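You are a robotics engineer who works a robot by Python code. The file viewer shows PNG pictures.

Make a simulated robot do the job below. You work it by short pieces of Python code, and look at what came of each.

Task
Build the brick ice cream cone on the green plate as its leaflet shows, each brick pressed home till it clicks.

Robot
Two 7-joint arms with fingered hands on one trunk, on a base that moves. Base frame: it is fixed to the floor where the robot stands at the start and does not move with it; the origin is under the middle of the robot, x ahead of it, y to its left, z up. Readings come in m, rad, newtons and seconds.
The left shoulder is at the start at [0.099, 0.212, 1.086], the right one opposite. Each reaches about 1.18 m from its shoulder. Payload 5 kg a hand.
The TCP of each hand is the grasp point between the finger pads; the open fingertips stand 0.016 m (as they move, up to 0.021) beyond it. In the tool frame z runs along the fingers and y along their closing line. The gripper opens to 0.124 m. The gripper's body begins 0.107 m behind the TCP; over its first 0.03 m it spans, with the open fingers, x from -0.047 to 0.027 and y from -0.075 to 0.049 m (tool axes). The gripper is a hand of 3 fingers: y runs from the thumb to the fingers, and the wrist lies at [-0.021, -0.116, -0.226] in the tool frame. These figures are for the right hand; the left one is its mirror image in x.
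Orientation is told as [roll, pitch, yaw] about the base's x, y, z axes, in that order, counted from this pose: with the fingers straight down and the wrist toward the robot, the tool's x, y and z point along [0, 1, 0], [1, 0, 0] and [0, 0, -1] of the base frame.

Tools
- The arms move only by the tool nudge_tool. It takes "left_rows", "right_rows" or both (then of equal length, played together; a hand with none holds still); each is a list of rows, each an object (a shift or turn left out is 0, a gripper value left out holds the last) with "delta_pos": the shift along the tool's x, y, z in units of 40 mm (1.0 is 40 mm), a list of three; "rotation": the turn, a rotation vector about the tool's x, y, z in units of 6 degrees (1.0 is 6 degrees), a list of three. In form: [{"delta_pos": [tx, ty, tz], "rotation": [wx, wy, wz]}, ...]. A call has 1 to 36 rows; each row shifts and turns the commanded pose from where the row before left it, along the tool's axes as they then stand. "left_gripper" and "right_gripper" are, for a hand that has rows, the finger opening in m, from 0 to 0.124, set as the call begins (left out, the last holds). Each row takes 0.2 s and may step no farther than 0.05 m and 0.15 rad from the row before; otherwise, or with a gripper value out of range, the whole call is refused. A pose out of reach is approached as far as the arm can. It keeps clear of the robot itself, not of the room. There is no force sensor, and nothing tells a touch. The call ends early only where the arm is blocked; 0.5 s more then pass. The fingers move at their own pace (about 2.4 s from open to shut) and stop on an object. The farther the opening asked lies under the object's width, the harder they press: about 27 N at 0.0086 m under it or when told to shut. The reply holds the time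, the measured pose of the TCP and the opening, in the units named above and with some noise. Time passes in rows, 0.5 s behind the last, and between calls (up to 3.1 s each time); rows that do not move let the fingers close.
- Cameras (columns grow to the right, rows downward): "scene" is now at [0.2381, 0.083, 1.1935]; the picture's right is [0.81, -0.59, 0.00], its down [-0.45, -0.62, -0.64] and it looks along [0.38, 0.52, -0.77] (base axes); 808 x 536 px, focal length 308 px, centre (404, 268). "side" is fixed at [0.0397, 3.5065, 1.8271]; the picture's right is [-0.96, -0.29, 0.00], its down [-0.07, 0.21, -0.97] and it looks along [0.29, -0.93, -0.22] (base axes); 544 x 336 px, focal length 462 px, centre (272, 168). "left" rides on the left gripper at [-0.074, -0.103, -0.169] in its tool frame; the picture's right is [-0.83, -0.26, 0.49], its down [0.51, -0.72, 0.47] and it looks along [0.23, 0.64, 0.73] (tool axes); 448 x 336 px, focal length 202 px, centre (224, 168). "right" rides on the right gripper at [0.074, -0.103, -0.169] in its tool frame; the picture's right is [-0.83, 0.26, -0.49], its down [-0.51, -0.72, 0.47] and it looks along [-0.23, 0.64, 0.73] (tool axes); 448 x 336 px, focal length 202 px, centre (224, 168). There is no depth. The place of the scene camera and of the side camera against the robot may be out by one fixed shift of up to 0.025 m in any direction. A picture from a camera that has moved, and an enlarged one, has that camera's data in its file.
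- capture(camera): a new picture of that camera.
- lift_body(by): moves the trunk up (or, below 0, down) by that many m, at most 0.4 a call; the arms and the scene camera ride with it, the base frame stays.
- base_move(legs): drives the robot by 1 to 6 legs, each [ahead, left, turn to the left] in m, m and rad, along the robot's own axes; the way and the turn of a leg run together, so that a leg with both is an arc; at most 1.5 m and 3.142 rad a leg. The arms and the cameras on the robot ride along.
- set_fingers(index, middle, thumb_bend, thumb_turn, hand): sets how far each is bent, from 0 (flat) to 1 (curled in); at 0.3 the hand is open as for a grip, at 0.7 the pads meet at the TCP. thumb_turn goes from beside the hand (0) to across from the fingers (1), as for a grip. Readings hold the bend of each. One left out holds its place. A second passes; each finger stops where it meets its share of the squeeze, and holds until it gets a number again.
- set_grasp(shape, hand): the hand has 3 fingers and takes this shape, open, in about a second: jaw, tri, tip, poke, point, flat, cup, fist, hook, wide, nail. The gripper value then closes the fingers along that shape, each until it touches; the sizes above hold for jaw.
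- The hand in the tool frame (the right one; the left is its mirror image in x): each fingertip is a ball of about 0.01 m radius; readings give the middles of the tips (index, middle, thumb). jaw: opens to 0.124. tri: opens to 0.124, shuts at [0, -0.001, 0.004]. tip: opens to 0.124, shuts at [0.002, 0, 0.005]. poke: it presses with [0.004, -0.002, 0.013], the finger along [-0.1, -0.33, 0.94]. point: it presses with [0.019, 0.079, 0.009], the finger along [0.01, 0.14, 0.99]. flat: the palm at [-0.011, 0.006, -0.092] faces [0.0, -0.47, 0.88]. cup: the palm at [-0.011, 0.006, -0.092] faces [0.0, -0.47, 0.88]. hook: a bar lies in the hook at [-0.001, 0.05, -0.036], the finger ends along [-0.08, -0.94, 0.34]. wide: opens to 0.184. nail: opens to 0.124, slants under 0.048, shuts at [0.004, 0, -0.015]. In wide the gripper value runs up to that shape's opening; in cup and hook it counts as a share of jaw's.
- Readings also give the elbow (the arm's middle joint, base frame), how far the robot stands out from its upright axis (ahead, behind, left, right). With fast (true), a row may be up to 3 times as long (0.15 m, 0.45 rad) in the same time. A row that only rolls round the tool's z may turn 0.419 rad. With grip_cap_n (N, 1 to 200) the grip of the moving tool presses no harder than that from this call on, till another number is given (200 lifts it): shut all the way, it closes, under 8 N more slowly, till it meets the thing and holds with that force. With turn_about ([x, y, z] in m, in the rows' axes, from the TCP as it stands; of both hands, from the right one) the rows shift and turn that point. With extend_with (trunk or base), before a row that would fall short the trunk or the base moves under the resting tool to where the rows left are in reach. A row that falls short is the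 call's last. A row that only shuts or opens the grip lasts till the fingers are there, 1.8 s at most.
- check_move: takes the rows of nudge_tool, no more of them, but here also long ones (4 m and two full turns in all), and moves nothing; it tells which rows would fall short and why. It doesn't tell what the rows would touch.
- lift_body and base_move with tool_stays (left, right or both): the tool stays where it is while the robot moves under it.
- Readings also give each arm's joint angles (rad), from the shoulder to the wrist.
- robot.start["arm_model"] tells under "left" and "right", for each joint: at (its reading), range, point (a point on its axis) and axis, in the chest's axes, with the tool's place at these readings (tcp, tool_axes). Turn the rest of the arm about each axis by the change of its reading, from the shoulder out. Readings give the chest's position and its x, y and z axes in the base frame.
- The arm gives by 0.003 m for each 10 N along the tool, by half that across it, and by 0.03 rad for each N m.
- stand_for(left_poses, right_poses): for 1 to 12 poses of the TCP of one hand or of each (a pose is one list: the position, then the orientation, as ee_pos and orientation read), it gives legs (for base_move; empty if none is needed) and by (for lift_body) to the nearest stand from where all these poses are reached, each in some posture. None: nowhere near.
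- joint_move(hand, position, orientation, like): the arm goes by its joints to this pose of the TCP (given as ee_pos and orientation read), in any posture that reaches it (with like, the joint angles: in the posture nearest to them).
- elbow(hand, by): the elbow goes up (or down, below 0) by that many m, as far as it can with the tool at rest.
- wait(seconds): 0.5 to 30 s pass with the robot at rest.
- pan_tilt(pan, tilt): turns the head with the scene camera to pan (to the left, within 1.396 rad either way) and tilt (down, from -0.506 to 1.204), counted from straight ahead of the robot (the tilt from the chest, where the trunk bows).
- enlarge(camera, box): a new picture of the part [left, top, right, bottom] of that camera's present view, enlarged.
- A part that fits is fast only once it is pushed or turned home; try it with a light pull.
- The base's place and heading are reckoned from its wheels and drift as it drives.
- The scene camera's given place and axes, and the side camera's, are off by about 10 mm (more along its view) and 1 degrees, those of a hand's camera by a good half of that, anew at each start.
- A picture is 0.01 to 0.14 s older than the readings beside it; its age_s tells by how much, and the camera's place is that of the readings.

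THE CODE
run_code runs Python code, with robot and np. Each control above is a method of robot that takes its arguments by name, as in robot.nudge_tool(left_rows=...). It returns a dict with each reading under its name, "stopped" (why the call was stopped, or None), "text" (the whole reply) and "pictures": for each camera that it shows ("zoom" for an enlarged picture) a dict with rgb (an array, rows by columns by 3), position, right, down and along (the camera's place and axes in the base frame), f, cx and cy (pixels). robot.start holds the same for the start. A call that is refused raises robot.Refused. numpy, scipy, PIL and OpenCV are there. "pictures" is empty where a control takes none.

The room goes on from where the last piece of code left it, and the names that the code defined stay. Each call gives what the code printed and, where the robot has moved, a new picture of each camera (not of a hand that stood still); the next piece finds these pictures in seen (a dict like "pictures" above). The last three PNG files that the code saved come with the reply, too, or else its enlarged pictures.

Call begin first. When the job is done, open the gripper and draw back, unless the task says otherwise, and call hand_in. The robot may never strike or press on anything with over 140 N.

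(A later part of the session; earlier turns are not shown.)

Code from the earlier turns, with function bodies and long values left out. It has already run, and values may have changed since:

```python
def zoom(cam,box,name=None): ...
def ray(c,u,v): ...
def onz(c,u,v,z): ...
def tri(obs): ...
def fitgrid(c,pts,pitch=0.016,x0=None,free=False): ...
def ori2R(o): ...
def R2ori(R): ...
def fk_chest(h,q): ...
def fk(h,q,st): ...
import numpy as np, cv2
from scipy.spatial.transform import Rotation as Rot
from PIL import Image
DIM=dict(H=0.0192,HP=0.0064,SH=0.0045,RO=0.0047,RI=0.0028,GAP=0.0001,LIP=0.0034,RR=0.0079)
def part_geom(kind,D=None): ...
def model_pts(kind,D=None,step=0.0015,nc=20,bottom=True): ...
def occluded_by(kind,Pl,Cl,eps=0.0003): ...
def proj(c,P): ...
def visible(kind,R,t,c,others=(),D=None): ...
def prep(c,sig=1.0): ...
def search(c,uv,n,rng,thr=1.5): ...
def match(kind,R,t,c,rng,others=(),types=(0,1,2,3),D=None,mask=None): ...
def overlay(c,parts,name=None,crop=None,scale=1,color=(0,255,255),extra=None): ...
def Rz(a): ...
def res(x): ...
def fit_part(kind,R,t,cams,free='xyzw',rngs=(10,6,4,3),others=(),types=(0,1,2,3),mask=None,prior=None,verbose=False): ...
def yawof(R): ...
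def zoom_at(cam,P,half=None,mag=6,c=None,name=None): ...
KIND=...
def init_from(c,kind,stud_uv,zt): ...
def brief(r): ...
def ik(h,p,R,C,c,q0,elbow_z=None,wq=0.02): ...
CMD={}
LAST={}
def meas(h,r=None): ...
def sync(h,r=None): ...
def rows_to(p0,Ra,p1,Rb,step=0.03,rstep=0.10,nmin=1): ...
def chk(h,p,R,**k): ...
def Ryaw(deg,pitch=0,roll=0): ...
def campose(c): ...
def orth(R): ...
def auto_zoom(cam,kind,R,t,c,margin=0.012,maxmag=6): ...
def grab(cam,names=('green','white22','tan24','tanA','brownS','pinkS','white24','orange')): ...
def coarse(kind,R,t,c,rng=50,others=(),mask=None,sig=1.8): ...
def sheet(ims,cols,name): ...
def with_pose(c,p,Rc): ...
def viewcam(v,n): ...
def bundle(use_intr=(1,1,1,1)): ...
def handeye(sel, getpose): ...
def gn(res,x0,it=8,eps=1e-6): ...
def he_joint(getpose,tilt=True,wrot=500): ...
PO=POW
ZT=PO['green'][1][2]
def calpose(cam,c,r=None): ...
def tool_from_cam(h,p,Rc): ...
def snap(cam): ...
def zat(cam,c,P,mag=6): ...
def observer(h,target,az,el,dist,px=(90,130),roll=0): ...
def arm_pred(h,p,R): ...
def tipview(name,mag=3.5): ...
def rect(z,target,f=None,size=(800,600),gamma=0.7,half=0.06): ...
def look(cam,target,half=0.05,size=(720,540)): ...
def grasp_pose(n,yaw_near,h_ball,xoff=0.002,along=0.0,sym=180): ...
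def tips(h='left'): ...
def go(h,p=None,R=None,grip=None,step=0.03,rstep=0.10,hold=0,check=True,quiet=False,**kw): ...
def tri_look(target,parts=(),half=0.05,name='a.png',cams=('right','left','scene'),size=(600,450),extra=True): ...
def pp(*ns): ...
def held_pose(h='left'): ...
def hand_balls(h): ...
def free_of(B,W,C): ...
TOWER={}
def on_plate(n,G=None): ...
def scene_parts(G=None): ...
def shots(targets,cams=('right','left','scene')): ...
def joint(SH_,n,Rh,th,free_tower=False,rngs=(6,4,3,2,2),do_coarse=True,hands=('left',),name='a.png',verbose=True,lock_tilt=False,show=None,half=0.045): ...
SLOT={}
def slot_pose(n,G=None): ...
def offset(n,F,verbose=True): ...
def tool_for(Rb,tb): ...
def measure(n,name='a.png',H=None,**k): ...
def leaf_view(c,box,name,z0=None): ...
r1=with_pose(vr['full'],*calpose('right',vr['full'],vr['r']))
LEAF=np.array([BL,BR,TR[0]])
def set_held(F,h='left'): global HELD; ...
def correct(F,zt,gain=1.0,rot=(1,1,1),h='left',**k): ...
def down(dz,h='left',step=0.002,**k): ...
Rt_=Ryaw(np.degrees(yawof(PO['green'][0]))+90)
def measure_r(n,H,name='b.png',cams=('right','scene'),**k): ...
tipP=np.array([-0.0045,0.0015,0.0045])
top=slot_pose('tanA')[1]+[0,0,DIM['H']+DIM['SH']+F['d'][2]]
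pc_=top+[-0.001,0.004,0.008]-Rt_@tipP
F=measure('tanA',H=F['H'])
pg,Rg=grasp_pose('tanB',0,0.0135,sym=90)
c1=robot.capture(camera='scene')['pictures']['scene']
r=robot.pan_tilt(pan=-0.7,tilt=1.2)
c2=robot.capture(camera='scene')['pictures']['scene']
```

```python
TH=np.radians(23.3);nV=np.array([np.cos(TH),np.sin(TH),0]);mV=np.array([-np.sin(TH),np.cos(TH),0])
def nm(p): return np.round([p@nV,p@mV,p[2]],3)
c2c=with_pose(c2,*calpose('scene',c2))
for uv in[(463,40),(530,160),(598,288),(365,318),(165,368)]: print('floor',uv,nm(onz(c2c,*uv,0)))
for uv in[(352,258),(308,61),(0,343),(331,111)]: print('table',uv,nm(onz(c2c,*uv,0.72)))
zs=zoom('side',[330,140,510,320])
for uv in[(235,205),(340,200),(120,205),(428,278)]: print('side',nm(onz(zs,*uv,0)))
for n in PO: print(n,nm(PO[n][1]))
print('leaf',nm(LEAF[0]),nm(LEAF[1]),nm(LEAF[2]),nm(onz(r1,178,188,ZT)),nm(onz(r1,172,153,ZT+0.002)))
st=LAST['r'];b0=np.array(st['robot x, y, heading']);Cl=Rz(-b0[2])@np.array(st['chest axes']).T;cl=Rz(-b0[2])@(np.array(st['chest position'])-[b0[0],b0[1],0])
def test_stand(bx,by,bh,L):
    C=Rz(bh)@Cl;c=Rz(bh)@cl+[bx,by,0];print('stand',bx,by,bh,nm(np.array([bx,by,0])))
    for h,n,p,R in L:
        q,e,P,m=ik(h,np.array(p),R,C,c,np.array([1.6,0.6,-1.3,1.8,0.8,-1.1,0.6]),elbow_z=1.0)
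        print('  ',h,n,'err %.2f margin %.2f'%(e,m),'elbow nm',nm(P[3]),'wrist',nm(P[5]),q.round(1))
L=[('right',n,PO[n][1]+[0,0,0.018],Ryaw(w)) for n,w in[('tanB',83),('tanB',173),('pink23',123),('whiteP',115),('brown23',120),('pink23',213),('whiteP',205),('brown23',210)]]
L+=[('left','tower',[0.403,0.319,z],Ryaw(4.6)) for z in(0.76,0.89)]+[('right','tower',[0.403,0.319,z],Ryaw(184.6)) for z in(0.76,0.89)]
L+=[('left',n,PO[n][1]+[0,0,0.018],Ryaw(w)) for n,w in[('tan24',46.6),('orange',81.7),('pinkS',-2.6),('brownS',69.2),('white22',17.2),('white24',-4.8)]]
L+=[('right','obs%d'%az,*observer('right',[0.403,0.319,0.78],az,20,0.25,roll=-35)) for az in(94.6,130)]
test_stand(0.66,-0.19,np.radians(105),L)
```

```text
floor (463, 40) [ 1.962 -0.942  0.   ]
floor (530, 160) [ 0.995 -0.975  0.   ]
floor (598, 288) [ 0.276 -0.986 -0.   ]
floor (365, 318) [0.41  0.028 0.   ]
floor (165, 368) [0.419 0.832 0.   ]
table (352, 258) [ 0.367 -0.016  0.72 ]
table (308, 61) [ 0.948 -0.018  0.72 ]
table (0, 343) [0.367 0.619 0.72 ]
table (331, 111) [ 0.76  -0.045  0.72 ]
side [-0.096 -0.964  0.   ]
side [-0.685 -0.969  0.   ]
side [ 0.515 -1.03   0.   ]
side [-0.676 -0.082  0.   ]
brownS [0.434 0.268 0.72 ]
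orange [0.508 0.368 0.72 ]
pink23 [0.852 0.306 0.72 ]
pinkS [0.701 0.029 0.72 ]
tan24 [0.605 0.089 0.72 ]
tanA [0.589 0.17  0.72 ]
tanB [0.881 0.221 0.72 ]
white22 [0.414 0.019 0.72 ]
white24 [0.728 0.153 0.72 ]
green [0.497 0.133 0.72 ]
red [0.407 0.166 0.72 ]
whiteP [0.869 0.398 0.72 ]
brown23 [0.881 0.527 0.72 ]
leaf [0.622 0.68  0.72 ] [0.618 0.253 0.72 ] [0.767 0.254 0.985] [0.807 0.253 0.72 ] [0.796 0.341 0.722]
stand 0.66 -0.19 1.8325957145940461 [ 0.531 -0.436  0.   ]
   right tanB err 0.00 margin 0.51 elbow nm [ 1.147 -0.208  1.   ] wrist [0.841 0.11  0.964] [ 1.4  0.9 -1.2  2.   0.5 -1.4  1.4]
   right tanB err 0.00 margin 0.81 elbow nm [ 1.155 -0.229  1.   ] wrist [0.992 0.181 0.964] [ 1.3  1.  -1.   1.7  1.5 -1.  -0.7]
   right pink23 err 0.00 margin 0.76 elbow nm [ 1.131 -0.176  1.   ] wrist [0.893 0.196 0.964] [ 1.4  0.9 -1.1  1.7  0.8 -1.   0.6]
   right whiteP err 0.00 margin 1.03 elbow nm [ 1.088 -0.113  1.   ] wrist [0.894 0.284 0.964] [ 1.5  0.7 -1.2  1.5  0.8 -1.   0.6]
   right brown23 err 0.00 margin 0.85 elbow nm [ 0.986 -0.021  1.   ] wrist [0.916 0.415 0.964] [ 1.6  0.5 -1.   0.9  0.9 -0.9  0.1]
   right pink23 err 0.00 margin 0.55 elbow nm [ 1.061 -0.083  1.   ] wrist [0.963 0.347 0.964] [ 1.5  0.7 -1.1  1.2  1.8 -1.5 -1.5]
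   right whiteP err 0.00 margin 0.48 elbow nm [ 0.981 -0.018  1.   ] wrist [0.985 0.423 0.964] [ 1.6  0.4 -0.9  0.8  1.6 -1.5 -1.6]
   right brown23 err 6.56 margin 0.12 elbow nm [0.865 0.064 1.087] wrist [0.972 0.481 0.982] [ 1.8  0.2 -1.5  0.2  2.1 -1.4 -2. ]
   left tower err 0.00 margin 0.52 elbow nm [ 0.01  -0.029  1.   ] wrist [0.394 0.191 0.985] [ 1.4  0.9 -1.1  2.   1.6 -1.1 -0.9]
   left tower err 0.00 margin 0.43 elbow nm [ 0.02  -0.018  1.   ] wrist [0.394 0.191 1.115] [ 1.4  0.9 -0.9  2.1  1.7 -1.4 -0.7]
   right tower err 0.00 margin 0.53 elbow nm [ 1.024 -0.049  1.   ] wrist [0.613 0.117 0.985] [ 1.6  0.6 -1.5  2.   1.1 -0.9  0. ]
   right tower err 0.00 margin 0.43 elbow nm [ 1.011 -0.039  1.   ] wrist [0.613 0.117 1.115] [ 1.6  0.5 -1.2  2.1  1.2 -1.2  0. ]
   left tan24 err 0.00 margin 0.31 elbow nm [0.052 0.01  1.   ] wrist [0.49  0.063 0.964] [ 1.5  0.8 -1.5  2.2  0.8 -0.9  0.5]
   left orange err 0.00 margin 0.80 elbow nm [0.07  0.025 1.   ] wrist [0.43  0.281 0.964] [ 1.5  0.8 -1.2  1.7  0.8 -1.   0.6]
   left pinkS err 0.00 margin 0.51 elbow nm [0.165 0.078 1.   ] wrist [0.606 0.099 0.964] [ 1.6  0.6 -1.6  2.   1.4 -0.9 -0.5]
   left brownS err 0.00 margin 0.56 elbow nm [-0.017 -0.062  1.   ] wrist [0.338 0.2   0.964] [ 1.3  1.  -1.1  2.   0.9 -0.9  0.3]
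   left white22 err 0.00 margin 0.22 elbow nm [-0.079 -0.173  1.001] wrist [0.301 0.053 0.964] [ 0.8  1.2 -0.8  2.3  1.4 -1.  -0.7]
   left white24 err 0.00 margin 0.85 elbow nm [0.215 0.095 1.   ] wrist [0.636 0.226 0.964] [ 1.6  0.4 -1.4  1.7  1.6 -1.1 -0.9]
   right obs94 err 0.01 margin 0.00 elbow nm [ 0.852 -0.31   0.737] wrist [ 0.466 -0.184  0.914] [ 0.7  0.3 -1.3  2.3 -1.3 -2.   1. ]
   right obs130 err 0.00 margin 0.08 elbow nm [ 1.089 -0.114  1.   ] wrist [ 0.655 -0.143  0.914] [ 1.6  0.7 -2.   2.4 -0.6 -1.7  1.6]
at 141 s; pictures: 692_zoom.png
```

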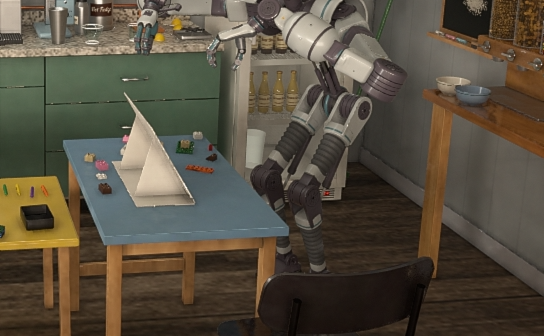

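```python
def drive(way):
    b=np.array(LAST['r']['robot x, y, heading']);legs=[]
    for w in way:
        if w[0]=='turn': a=np.radians(w[1])-b[2];legs.append([0,0,float(a)]);b[2]+=a
        else:
            P=w[0]*nV+w[1]*mV;d=Rz(-b[2])@(P-[b[0],b[1],0]);legs.append([float(d[0]),float(d[1]),0]);b[:2]=P[:2]
    b0=np.array(LAST['r']['robot x, y, heading'])
    r=robot.base_move(legs=legs);LAST['r']=r;brief(r)
    b1=np.array(r['robot x, y, heading']);Q=Rz(b1[2]-b0[2])
    for h in CMD: CMD[h]=(Q@(CMD[h][0]-[b0[0],b0[1],0])+[b1[0],b1[1],0],Q@CMD[h][1])
    return r
LAST['r']=robot.pan_tilt(pan=0.0,tilt=0.85)
drive([(-0.06,-0.26),('turn',75),(0.10,-0.45),('turn',105)]);
```

```text
t 149.2 stopped None
left [-0.0024, 0.1524, 1.0787] [-0.002, -0.176, 1.195] open 0.0499 elbow [-0.4032, -0.2207, 1.0945] q [1.632, 1.009, -0.806, 2.396, 1.199, -1.314, 0.607]
right [0.2796, 0.3477, 1.0808] [-0.006, -0.256, 2.415] open 0.03 elbow [0.8148, 0.0743, 1.1636] q [1.827, 1.215, -1.093, 2.178, 1.248, -0.977, 0.466]
chest [0.2528, -0.3121, 1.2082] [-0.2474, 0.8288, -0.5019] base [0.2712, -0.3738, 1.863] trunk [-0.393, 0.17] out [0.754, 0.273, 0.692, 0.736]
at 149 s; pictures: scene, right, left, side
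```

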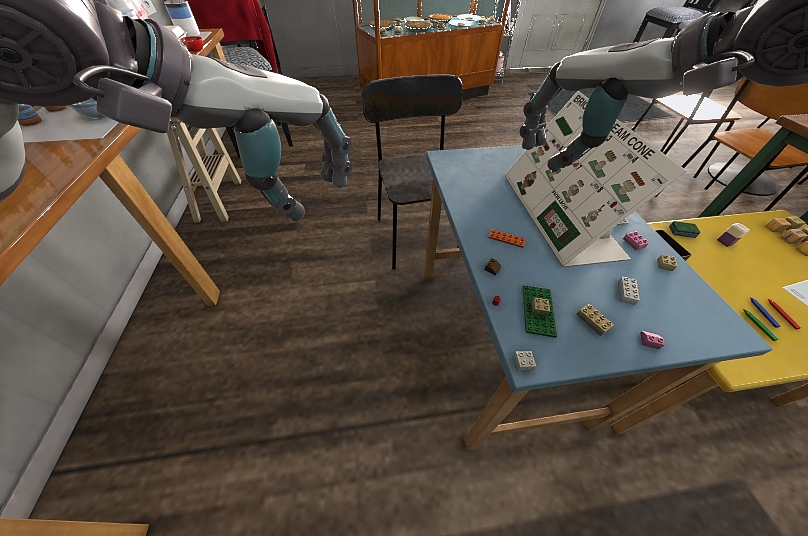

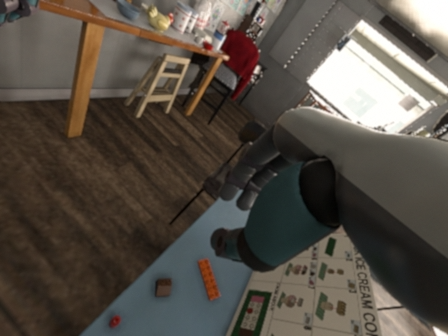

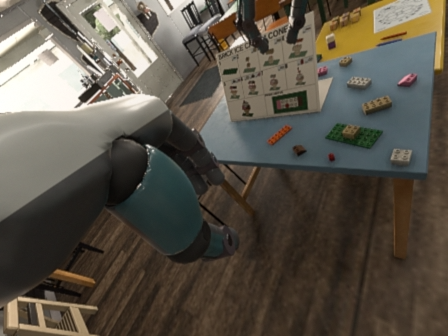

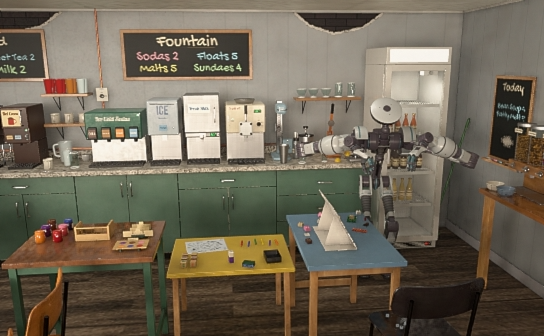

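```python
drive([(0.53,-0.45)])
c=snap('scene')
def relocate(names,cam='scene',rng=70):
    c=snap(cam);A=[];B=[];ims=[];sh=np.zeros(3)
    for n in names:
        R,t=PO[n];z=zat(cam,c,t+sh+[0,0,0.01],mag=5 if n=='green' else 6)
        oth=[(k,R_,t_+sh) for k,R_,t_ in scene_parts()[1:]] if n=='green' else []
        t2,inf=coarse(KIND[n],R,t+sh,z,rng=rng,others=oth)
        d=t2-z['position'];t2=z['position']+d*(ZT-z['position'][2])/d[2]
        R2,t2,info=fit_part(KIND[n],R,t2,[z],free='xyw',rngs=(6,4,3,2),others=[(k,R_,t_+t2-t-sh) for k,R_,t_ in oth])
        print(n,((t2-t)*1000).round(1),'%.2f'%np.degrees(yawof(R2@R.T)),info);A.append(t);B.append(t2);ims.append(overlay(z,[(KIND[n],R2,t2)])[::2,::2])
        if n==names[0]: sh=t2-t;rng=25
    A=np.array(A);B=np.array(B);a=A-A.mean(0);b=B-B.mean(0);y=np.arctan2((a[:,0]*b[:,1]-a[:,1]*b[:,0]).sum(),(a[:,:2]*b[:,:2]).sum())
    Q=Rz(y);T=B.mean(0)-Q@A.mean(0);print('turn deg',np.degrees(y),'res',((A@Q.T+T-B)*1000).round(1).tolist());sheet(ims,4,'a.png')
    return Q,T
Q,T=relocate(['green','tan24','white24','white22','orange','pink23','tanB'])
```

```text
t 153.7 stopped None
left [0.398, 0.3195, 1.0784] [0.001, -0.173, 1.189] open 0.0499 elbow [-0.0016, -0.0539, 1.0957] q [1.634, 1.007, -0.808, 2.396, 1.199, -1.318, 0.607]
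right [0.6814, 0.5126, 1.0801] [-0.002, -0.263, 2.411] open 0.03 elbow [1.2131, 0.2394, 1.1599] q [1.826, 1.216, -1.091, 2.178, 1.248, -0.974, 0.466]
chest [0.6504, -0.1463, 1.208] [-0.2441, 0.8298, -0.5019] base [0.6699, -0.2071, 1.857] trunk [-0.393, 0.17] out [0.754, 0.273, 0.691, 0.737]
green [1.1 4.9 0. ] 0.91 [(1427, 1459, 0.21)]
tan24 [0.6 7.  0. ] 0.93 [(510, 545, 0.27)]
white24 [-1.3  8.4  0. ] 0.91 [(437, 486, 0.31)]
white22 [3.  4.6 0. ] 0.92 [(320, 322, 0.31)]
orange [-2.9  3.5  0. ] 0.96 [(703, 720, 0.14)]
pink23 [-4.3  9.4  0. ] 0.92 [(423, 424, 0.18)]
tanB [-3.2 10.5  0. ] 0.77 [(295, 313, 0.22)]
turn deg 0.9746968509376905 res [[-0.3, 0.1, 0.0], [0.1, -0.0, 0.0], [0.2, 0.1, 0.0], [0.2, -0.1, 0.0], [-0.0, 0.1, 0.0], [-0.1, -0.1, 0.0], [-0.0, -0.1, 0.0]]
at 154 s; pictures: scene, right, left, side, a.png
```

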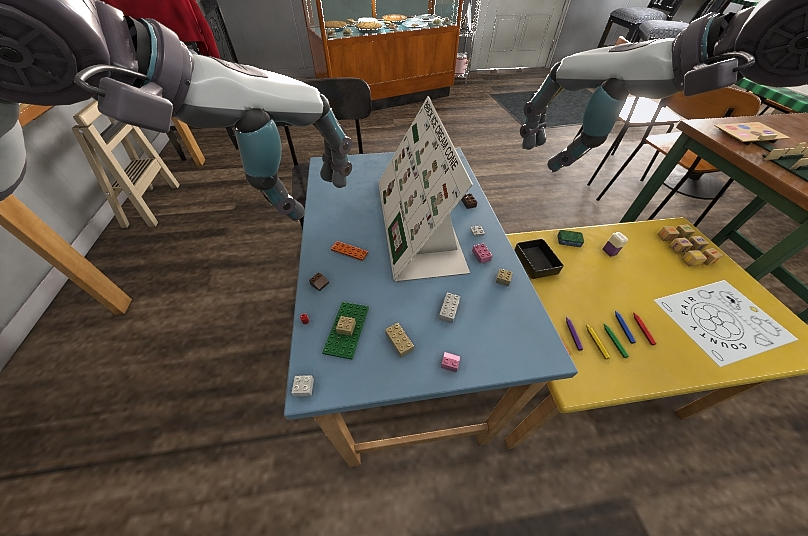

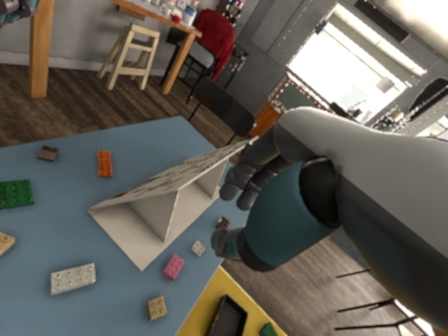

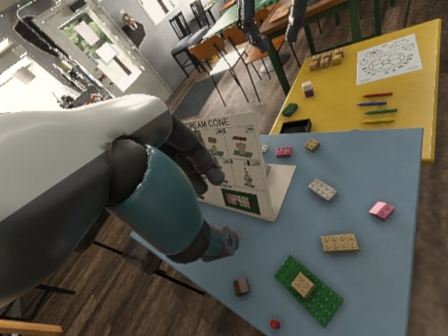

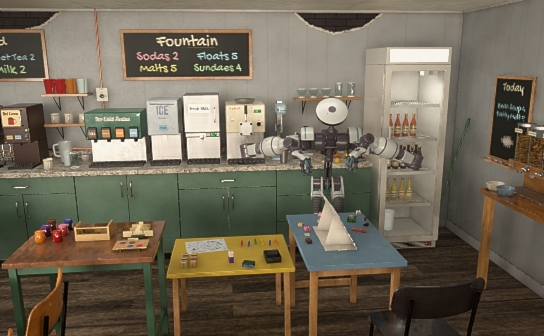

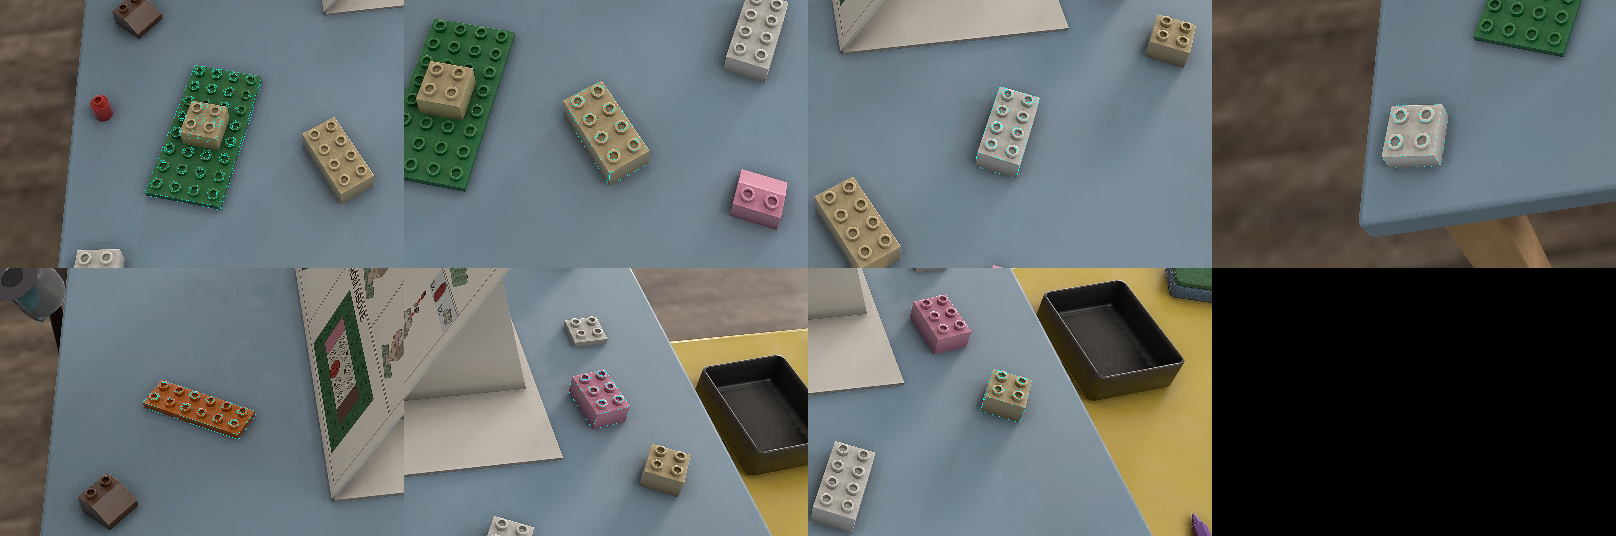

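```python
for n in PO: PO[n]=(Q@PO[n][0],Q@PO[n][1]+T)
LEAF=LEAF@Q.T+T
nV=Q@nV;mV=Q@mV;T_nm=T.copy()
def nm(p): p=np.array(p)-T_nm;return np.round([p@nV,p@mV,p[2]+T_nm[2]],3)
def from_nm(n,m,z): return n*nV+m*mV+np.array([T_nm[0],T_nm[1],z])
def hand_low(h,p,R):
    sx=1 if h=='right' else -1
    pts=np.array([[0,-0.03,0.005],[0,-0.05,-0.03],[0,-0.06,-0.08],[0.077*sx,-0.1,-0.168],[-0.021*sx,-0.116,-0.226],[0.009*sx,0.03,0.005],[-0.016*sx,0.03,0.005]])
    return (pts@R.T+p).round(3)
for az in(50,70):
  for roll in(35,50):
    p,R=observer('left',[0.404,0.324,0.76],az,20,0.26,px=(358,130),roll=roll);print(az,roll,p,np.degrees(R2ori(R)).round(0),arm_pred('left',p,R));print(hand_low('left',p,R)[:,2])
pg,Rg=grasp_pose('tanB',174,0.0135,xoff=-0.002,sym=90);print(pg,np.degrees(R2ori(Rg)),arm_pred('right',pg,Rg));print([nm(x) for x in hand_low('right',pg,Rg)])
```

```text
50 35 [0.2412 0.3404 0.8055] [ 12. -40.  60.] err 0.00 margin 0.41 elbow [ 0.02 -0.29  0.99] wrist [0.15 0.12 0.9 ]
[0.782 0.796 0.827 0.854 0.904 0.819 0.824]
50 50 [0.2546 0.3447 0.838 ] [ 31. -40.  43.] err 0.00 margin 0.37 elbow [ 0.02 -0.29  0.99] wrist [0.16 0.12 0.92]
[0.815 0.825 0.851 0.853 0.919 0.851 0.86 ]
70 35 [0.2454 0.2838 0.8055] [ 12. -40.  80.] err 0.00 margin 0.19 elbow [-0.02 -0.26  1.09] wrist [0.23 0.05 0.9 ]
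[0.782 0.796 0.827 0.854 0.904 0.819 0.824]
70 50 [0.2565 0.2923 0.838 ] [ 31. -40.  63.] err 0.00 margin 0.15 elbow [-0.02 -0.26  1.09] wrist [0.24 0.05 0.92]
[0.815 0.825 0.851 0.853 0.919 0.851 0.86 ]
[0.7184 0.5599 0.7377] [  0.       0.     174.0697] err 0.00 margin 0.87 elbow [1.15 0.27 1.03] wrist [0.84 0.57 0.96]
[array([0.906, 0.204, 0.733]), array([0.923, 0.194, 0.768]), array([0.932, 0.189, 0.818]), array([0.928, 0.102, 0.906]), array([0.991, 0.179, 0.964]), array([0.85 , 0.226, 0.733]), array([0.862, 0.248, 0.733])]
at 154 s; pictures: none, as the robot has not moved
```

```python
pL,RL=observer('left',[0.404,0.324,0.76],50,20,0.26,px=(358,130),roll=38)
go('left',pL+[0,0,0.12],RL,grip=0.03);go('left',pL,RL)
go('right',pg+nV*0.03-mV*0.03+[0,0,0.28],Rg,grip=0.049)
go('right',pg+[0,0,0.09],Rg)
go('right',pg+[0,0,0.025],Rg,step=0.02,hold=2)
def tri_look(target,parts=(),half=0.05,name='a.png',cams=('right','left','scene'),size=(600,450),h='left'):
    ims=[]
    for cam in cams:
        c=look(cam,np.array(target),half,size=size);ims.append(overlay(c,parts,extra=tips(h)))
    if name: sheet(ims,3,name)
    return ims
def hand_mask(h,R,t,c):
    B=hand_balls(h);return lambda P,K: free_of(B,P@R.T+t,np.array(c['position']))
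def refit(n,cam,free='xyw',rng=20,h=None):
    c=snap(cam);R,t=PO[n];z=zat(cam,c,t+[0,0,0.01],mag=5);h=h or (cam if cam!='scene' else 'left')
    t2,inf=coarse(KIND[n],R,t,z,rng=rng,mask=hand_mask(h,R,t,z))
    if 'z' not in free: d=t2-z['position'];t2=z['position']+d*(t[2]-z['position'][2])/d[2]
    R2,t2,info=fit_part(KIND[n],R,t2,[z],free=free,rngs=(5,4,3,2),mask=hand_mask(h,R,t2,z))
    print('  refit',n,cam,((t2-t)*1000).round(1),'%.2f'%np.degrees(yawof(R2@R.T)),info);return R2,t2
refit('tanB','right');refit('tanB','right','xyzw');refit('tanB','scene',h='right');refit('green','left','xyzw');refit('green','scene')
tri_look(PO['tanB'][1]+[0,0,0.02],pp('tanB','pink23'),h='right',half=0.06);
```

```text
left at [0.2478 0.342  0.9315] err mm [ 4.4  0.2 -0.6] rot mrad [-4. -1.  1.] open 0.029 elbow [-0.0183, -0.2743, 1.1006]
left at [0.2439 0.3441 0.8074] err mm [ 0.5  2.3 -4.7] rot mrad [-4. -1.  1.] open 0.029 elbow [0.0158, -0.2797, 1.0015]
right at [0.7556 0.5451 1.0187] err mm [-2.5  0.2  1. ] rot mrad [4. 2. 1.] open 0.0487 elbow [1.1932, 0.261, 1.1497]
right at [0.717  0.5591 0.83  ] err mm [-1.4 -0.8  2.3] rot mrad [ 1. -0.  6.] open 0.0487 elbow [1.163, 0.2746, 1.0821]
right at [0.7148 0.5605 0.7657] err mm [-3.6  0.6  3. ] rot mrad [ 3. -0.  6.] open 0.0487 elbow [1.1551, 0.2735, 1.0596]
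  refit tanB right [ 0.9 -1.9  0. ] -0.02 [(106, 285, 0.37)]
  refit tanB right [ 1.9 -2.7  2. ] 0.08 [(122, 285, 0.33)]
  refit tanB scene [0.3 0.2 0. ] -0.27 [(282, 313, 0.25)]
  refit green left [ 2.1 -1.  -0.2] -0.09 [(450, 1130, 0.56)]
  refit green scene [ 0.3 -0.4  0. ] -0.04 [(1473, 1670, 0.23)]
at 162 s; pictures: scene, right, left, side, a.png
```

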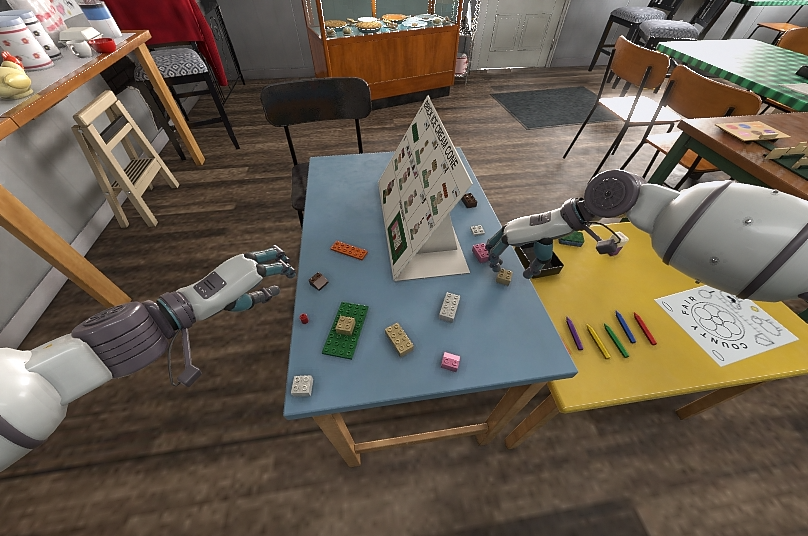

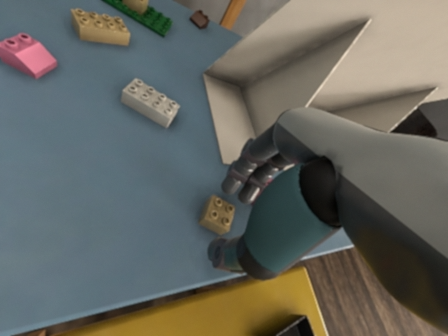

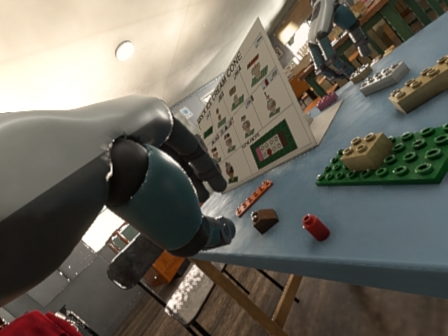

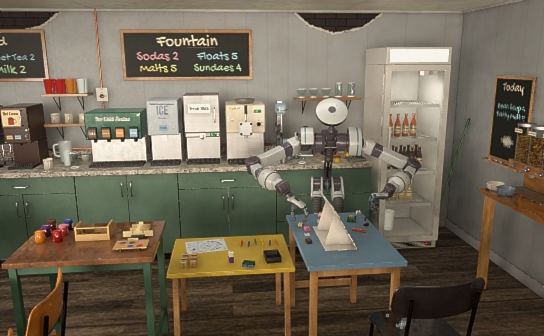

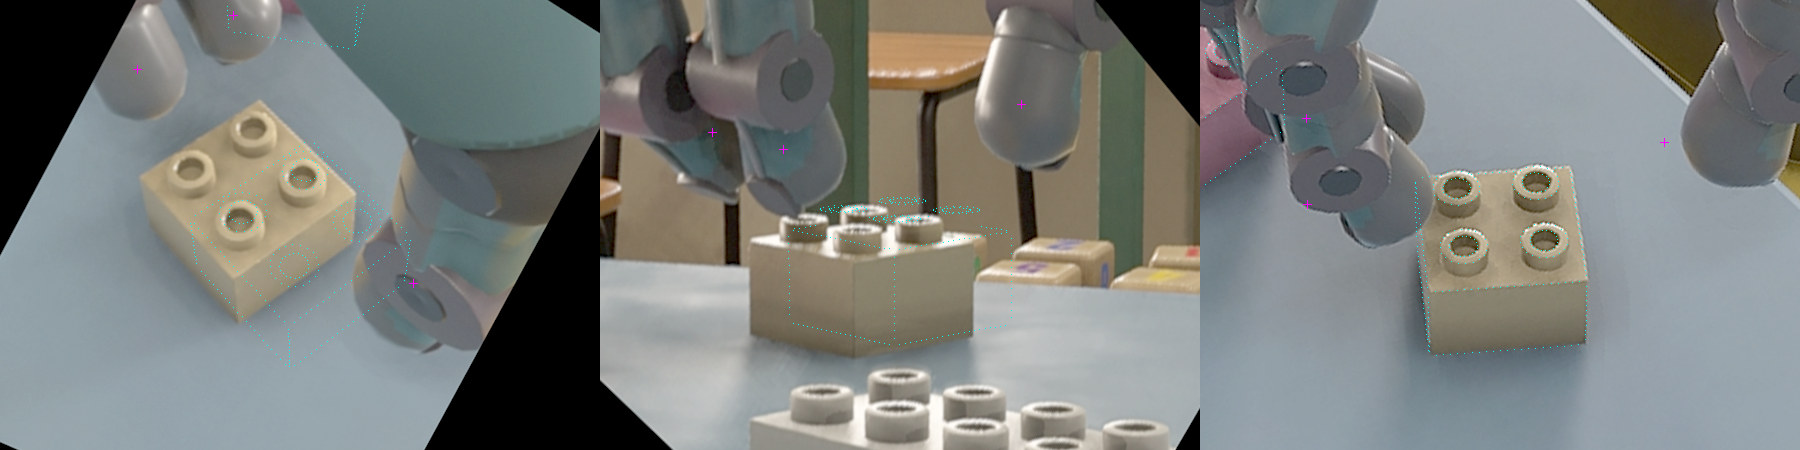

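```python
c=snap('right');ds=[]
for n in('tanB','white24','tan24','pinkS'):
    R,t=PO[n];z=zat('right',c,t+[-0.012,0,0.01],mag=4)
    t2,inf=coarse(KIND[n],R,t+[-0.012,0,0],z,rng=30)
    d=t2-z['position'];t2=z['position']+d*(t[2]-z['position'][2])/d[2]
    R2,t2,info=fit_part(KIND[n],R,t2,[z],free='xyw',rngs=(5,4,3,2));print(n,((t2-t)*1000).round(1),info,np.degrees(yawof(R2@R.T)));ds.append(t2-t)
sh=np.median(ds,0)
POs={n:(PO[n][0],PO[n][1]+sh) for n in PO}
c=snap('left');R,t=POs['green'];z=zat('left',c,t+[0,0,0.01],mag=2.5)
oth=[(KIND['tanA'],*on_plate('tanA',POs['green']))]
t2,inf=coarse(KIND['green'],R,t,z,rng=14,others=oth);R2,t2,info=fit_part(KIND['green'],R,t2,[z],free='xyzw',rngs=(5,4,3,2),others=oth);print('green left',((t2-PO['green'][1])*1000).round(1),info,np.degrees(yawof(R2@R.T)))
overlay(z,[(KIND['green'],R2,t2)],'b.png',scale=2);print(sh)
```

```text
tanB [-15.   -0.2   0. ] [(285, 322, 0.26)] 0.0991315226141725
white24 [-15.5  -1.    0. ] [(463, 523, 0.28)] -0.004714092149642054
tan24 [-15.4  -1.1   0. ] [(475, 513, 0.33)] -0.11973298312908698
pinkS [-15.4  -1.4   0. ] [(155, 220, 0.33)] -0.22037648174197644
green left [-13.8  -2.2  -0.3] [(961, 1060, 0.32)] 0.048600999921346644
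[-0.0154 -0.0011  0.    ]
at 162 s; pictures: b.png
```

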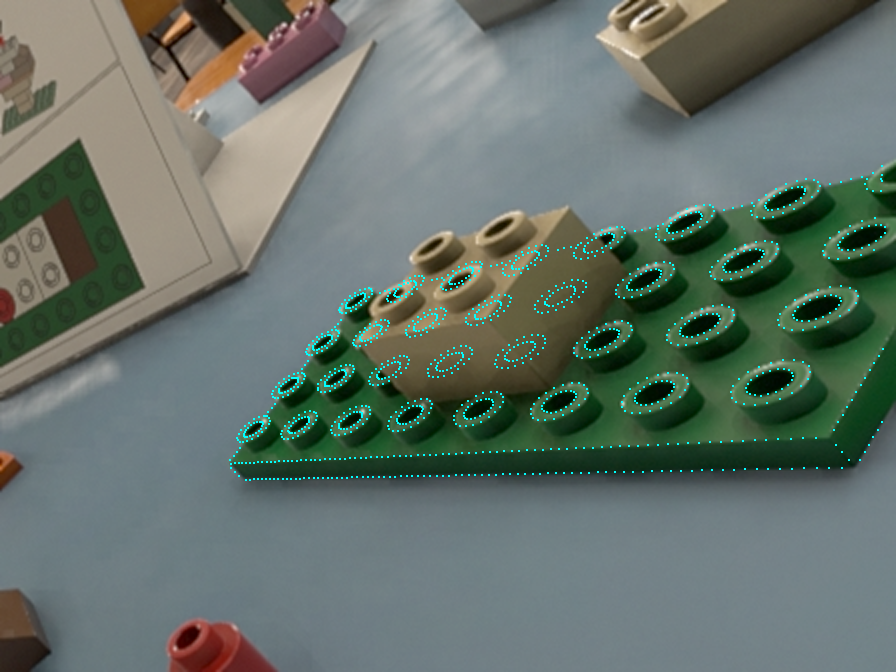

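```python
sh=np.array([-0.0148,-0.0012,0])
for n in PO: PO[n]=(PO[n][0],PO[n][1]+sh)
LEAF=LEAF+sh;T_nm=T_nm+sh
SCENE_SHIFT=sh.copy()
_calpose0=calpose
def calpose(cam,c,r=None):
    p,R=_calpose0(cam,c,r)
    return (p+SCENE_SHIFT,R) if cam=='scene' else (p,R)
def tool_est(h):
    """tool pose from the reading and the camera's pose together"""
    c=snap(h);return tool_from_cam(h,*campose(c))
def settle_to(h,p,R,tol=0.0012,n=2,axes=(1,1,1),**k):
    go(h,p,R,hold=2,**k)
    for i in range(n):
        e=(p-tool_est(h)[0])*np.array(axes)
        if np.linalg.norm(e)<tol: break
        go(h,CMD[h][0]+e,hold=2,quiet=True);print('   trimmed',(e*1000).round(1),'->',((tool_est(h)[0]-p)*1000).round(1))
pg,Rg=grasp_pose('tanB',174,0.0135,xoff=-0.002,sym=90)
settle_to('right',pg+[0,0,0.022],Rg,step=0.01)
PO['tanB']=refit('tanB','right');pg2,Rg=grasp_pose('tanB',174,0.0135,xoff=-0.002,sym=90)
print(np.linalg.norm(pg2-pg))
assert np.linalg.norm(pg2-pg)<0.003
go('right',CMD['right'][0]+pg2-tool_est('right')[0],step=0.008,hold=2);print(tool_est('right')[0]-pg2)
i1=tri_look(PO['tanB'][1]+[0,0,0.015],pp('tanB'),name=None,h='right')
r=go('right',grip=0.021,hold=3)
HAND='right'
pm,Rm=tool_est(HAND);HELD=(Rm.T@PO['tanB'][0],Rm.T@(PO['tanB'][1]-pm))
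go('right',CMD['right'][0]+[0,0,0.04],step=0.012,hold=1)
i2=tri_look(held_pose('right')[1]+[0,0,0.015],[(KIND['tanB'],*held_pose('right'))],name=None,h='right');sheet(i1+i2,3,'a.png')
```

```text
right at [0.7012 0.5582 0.7598] err mm [-2.4 -0.5  0.1] rot mrad [ 3. -0.  6.] open 0.0487 elbow [1.1457, 0.2786, 1.0531]
   trimmed [2.2 1.  0.6] -> [ 0.7 -0.6  0.9]
   trimmed [-0.7  0.6 -0.9] -> [-0.8  1.1  0.1]
  refit tanB right [ 0.8 -0.2  0. ] 0.12 [(278, 297, 0.3)]
0.0007885229831317834
right at [0.7052 0.5578 0.7378] err mm [-1.4 -1.2  0.4] rot mrad [ 3. -0.  6.] open 0.0487 elbow [1.1465, 0.2761, 1.0408]
[ 0.0001 -0.0004  0.0004]
right at [0.7052 0.5578 0.7379] err mm [-1.4 -1.2  0.5] rot mrad [ 3. -0.  6.] open 0.0271 elbow [1.1465, 0.2761, 1.0408]
right at [0.7056 0.5581 0.7772] err mm [-1.  -0.9 -0.2] rot mrad [3. 1. 6.] open 0.028 elbow [1.1496, 0.2743, 1.0588]
at 169 s; pictures: scene, right, side, a.png
```

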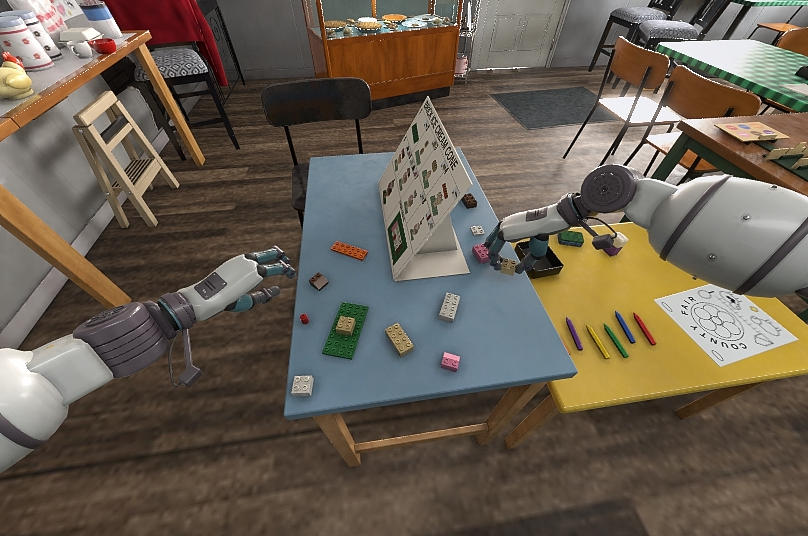

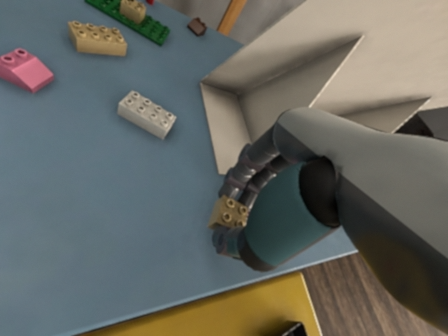

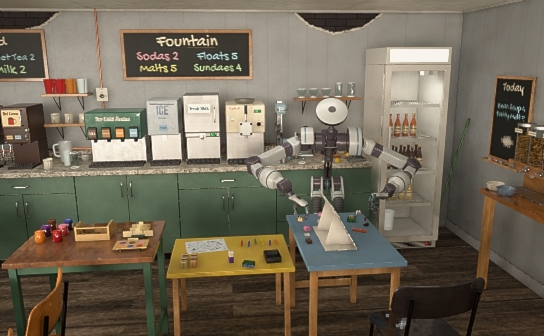

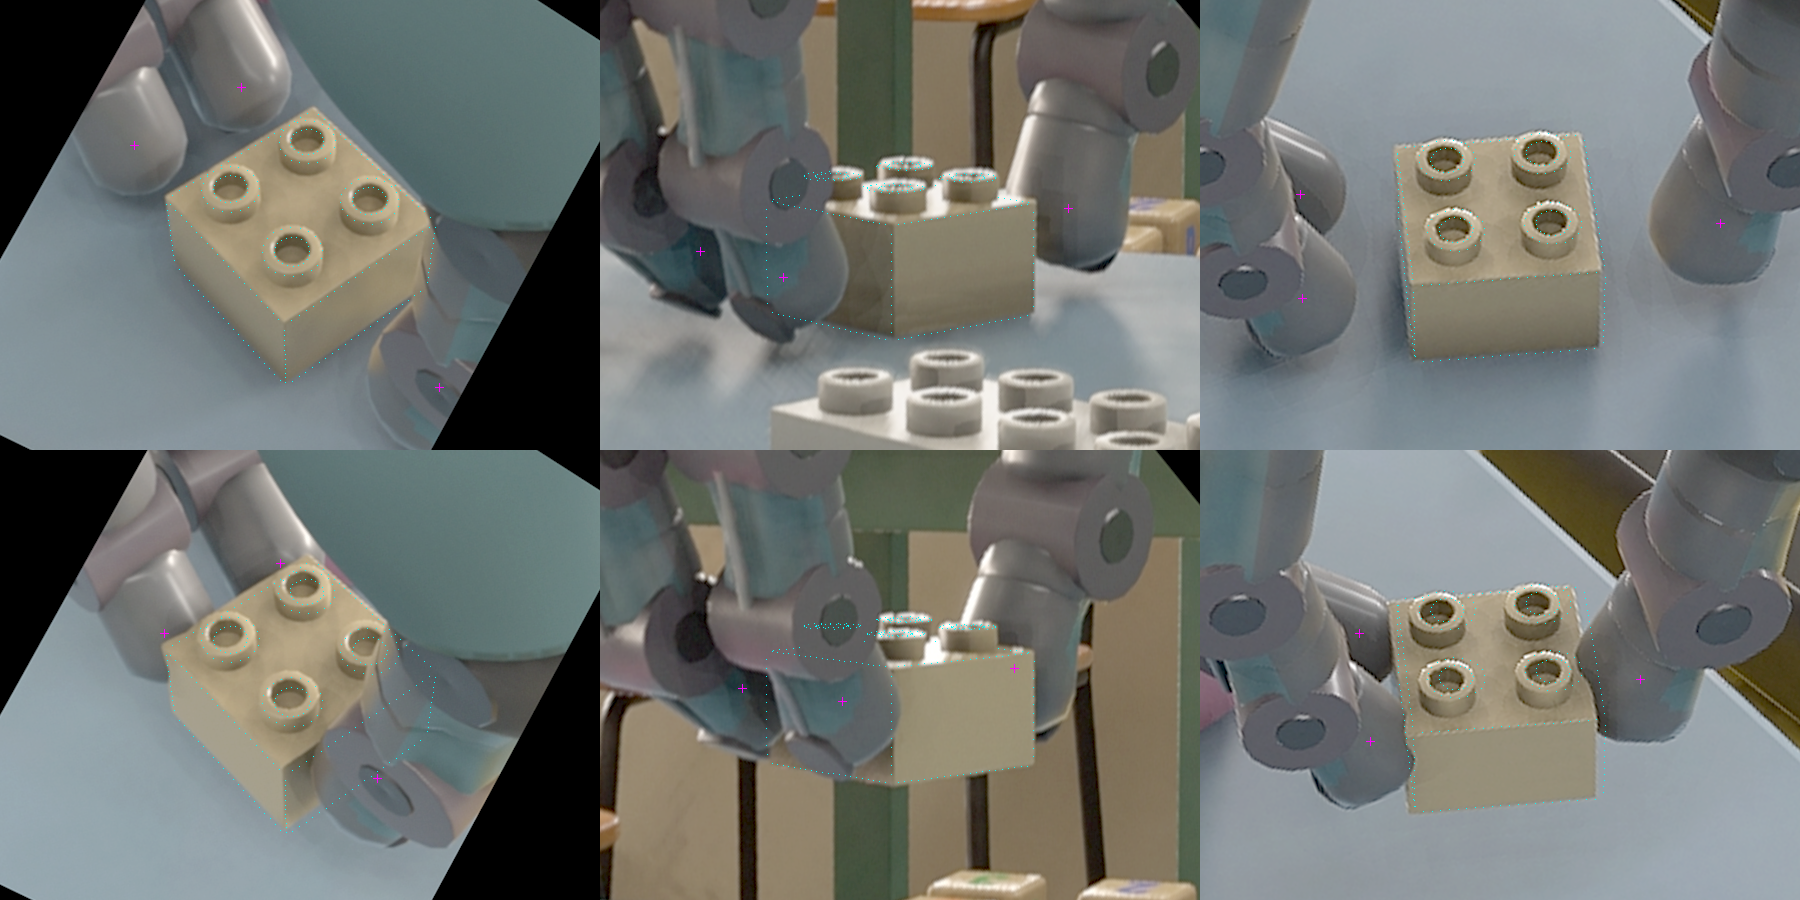

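```python
def held_pose(h=None):
    pm,Rm=tool_est(h or HAND);return Rm@HELD[0],pm+Rm@HELD[1]
def set_held(F,h=None):
    global HELD
    pm,Rm=tool_from_cam(HAND,*F['CP'][HAND]);Rh,th=F['H'];HELD=(Rm.T@Rh,Rm.T@(th-pm))
def pick_sym(n,tool_yaw,step):
    w,o=SLOT[n];best=None
    for k in range(360//step):
        SLOT[n]=(w+np.radians(step*k),o);Rs,ts=slot_pose(n);y=np.degrees(R2ori(tool_for(Rs,ts)[1])[2]);e=abs((y-tool_yaw+180)%360-180)
        if best is None or e<best[0]: best=(e,SLOT[n])
    SLOT[n]=best[1];return best[0]
def measure(n,name='a.png',H=None,cams=('right','left','scene'),hands=None,half=0.045,**k):
    Rh,th=H or held_pose();L=max(0.03,KIND[n][1]*0.008+0.008)
    S_=shots([(th+[0,0,0.002],L),(PO['green'][1]+[0,0,0.01+0.3*(th[2]-ZT)],0.06)],cams=cams)
    F=joint(S_,n,Rh,th,name=name,hands=hands or (HAND,),half=max(half,L+0.012),**k);F['S']=S_;F['d'],F['rv']=offset(n,F);return F
def correct(F,zt,gain=1.0,rot=(1,1,1),**k):
    h=HAND;p,R=CMD[h];Q=Rot.from_rotvec(-F['rv']*np.array(rot)*gain).as_matrix();th=F['H'][1]
    d=np.r_[-F['d'][:2]*gain,zt-F['d'][2]]
    return go(h,th+Q@(p-th)+d,Q@R,step=0.005,hold=2,**k)
def down(dz,step=0.002,**k): return go(HAND,CMD[HAND][0]-[0,0,dz],step=step,hold=1,**k)
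print(pick_sym('tanB',185,90))
Rs,ts=slot_pose('tanB');pt_,Rt_=tool_for(Rs,ts+[0,0,0.010]);print(nm(pt_),np.degrees(R2ori(Rt_)))
go('right',from_nm(0.86,0.10,0.82))
go('right',pt_+[0,0,0.045],Rt_);go('right',pt_,Rt_,step=0.012,hold=2)
F=measure('tanB');set_held(F)
```

```text
0.5325494321971291
[0.496 0.131 0.774] [  -0.1438   -0.0485 -174.4675]
right at [0.732  0.44   0.8214] err mm [-2.3 -1.7  1.4] rot mrad [5. 0. 6.] open 0.028 elbow [1.2237, 0.2144, 1.1006]
right at [0.3884 0.3213 0.8199] err mm [-1.2  0.9  1. ] rot mrad [ 3. -1.  0.] open 0.0282 elbow [0.9427, 0.3617, 1.0097]
right at [0.3875 0.3187 0.7745] err mm [-2.1 -1.7  0.6] rot mrad [ 3. -1.  0.] open 0.0282 elbow [0.9426, 0.3503, 0.9867]
  fit {'rS': '1189/1354', 'rH': '346/388', 'lS': '1448/1675', 'lH': '323/406', 'sS': '2054/2128', 'sH': '503/544'} plate moved mm [ 0.91 -0.78] deg -0.01
  tanB offset mm (x,y,z) [-3.27  0.28 11.6 ] turn deg [ 0.81 -0.83 -0.02]
at 175 s; pictures: scene, right, side, a.png
```

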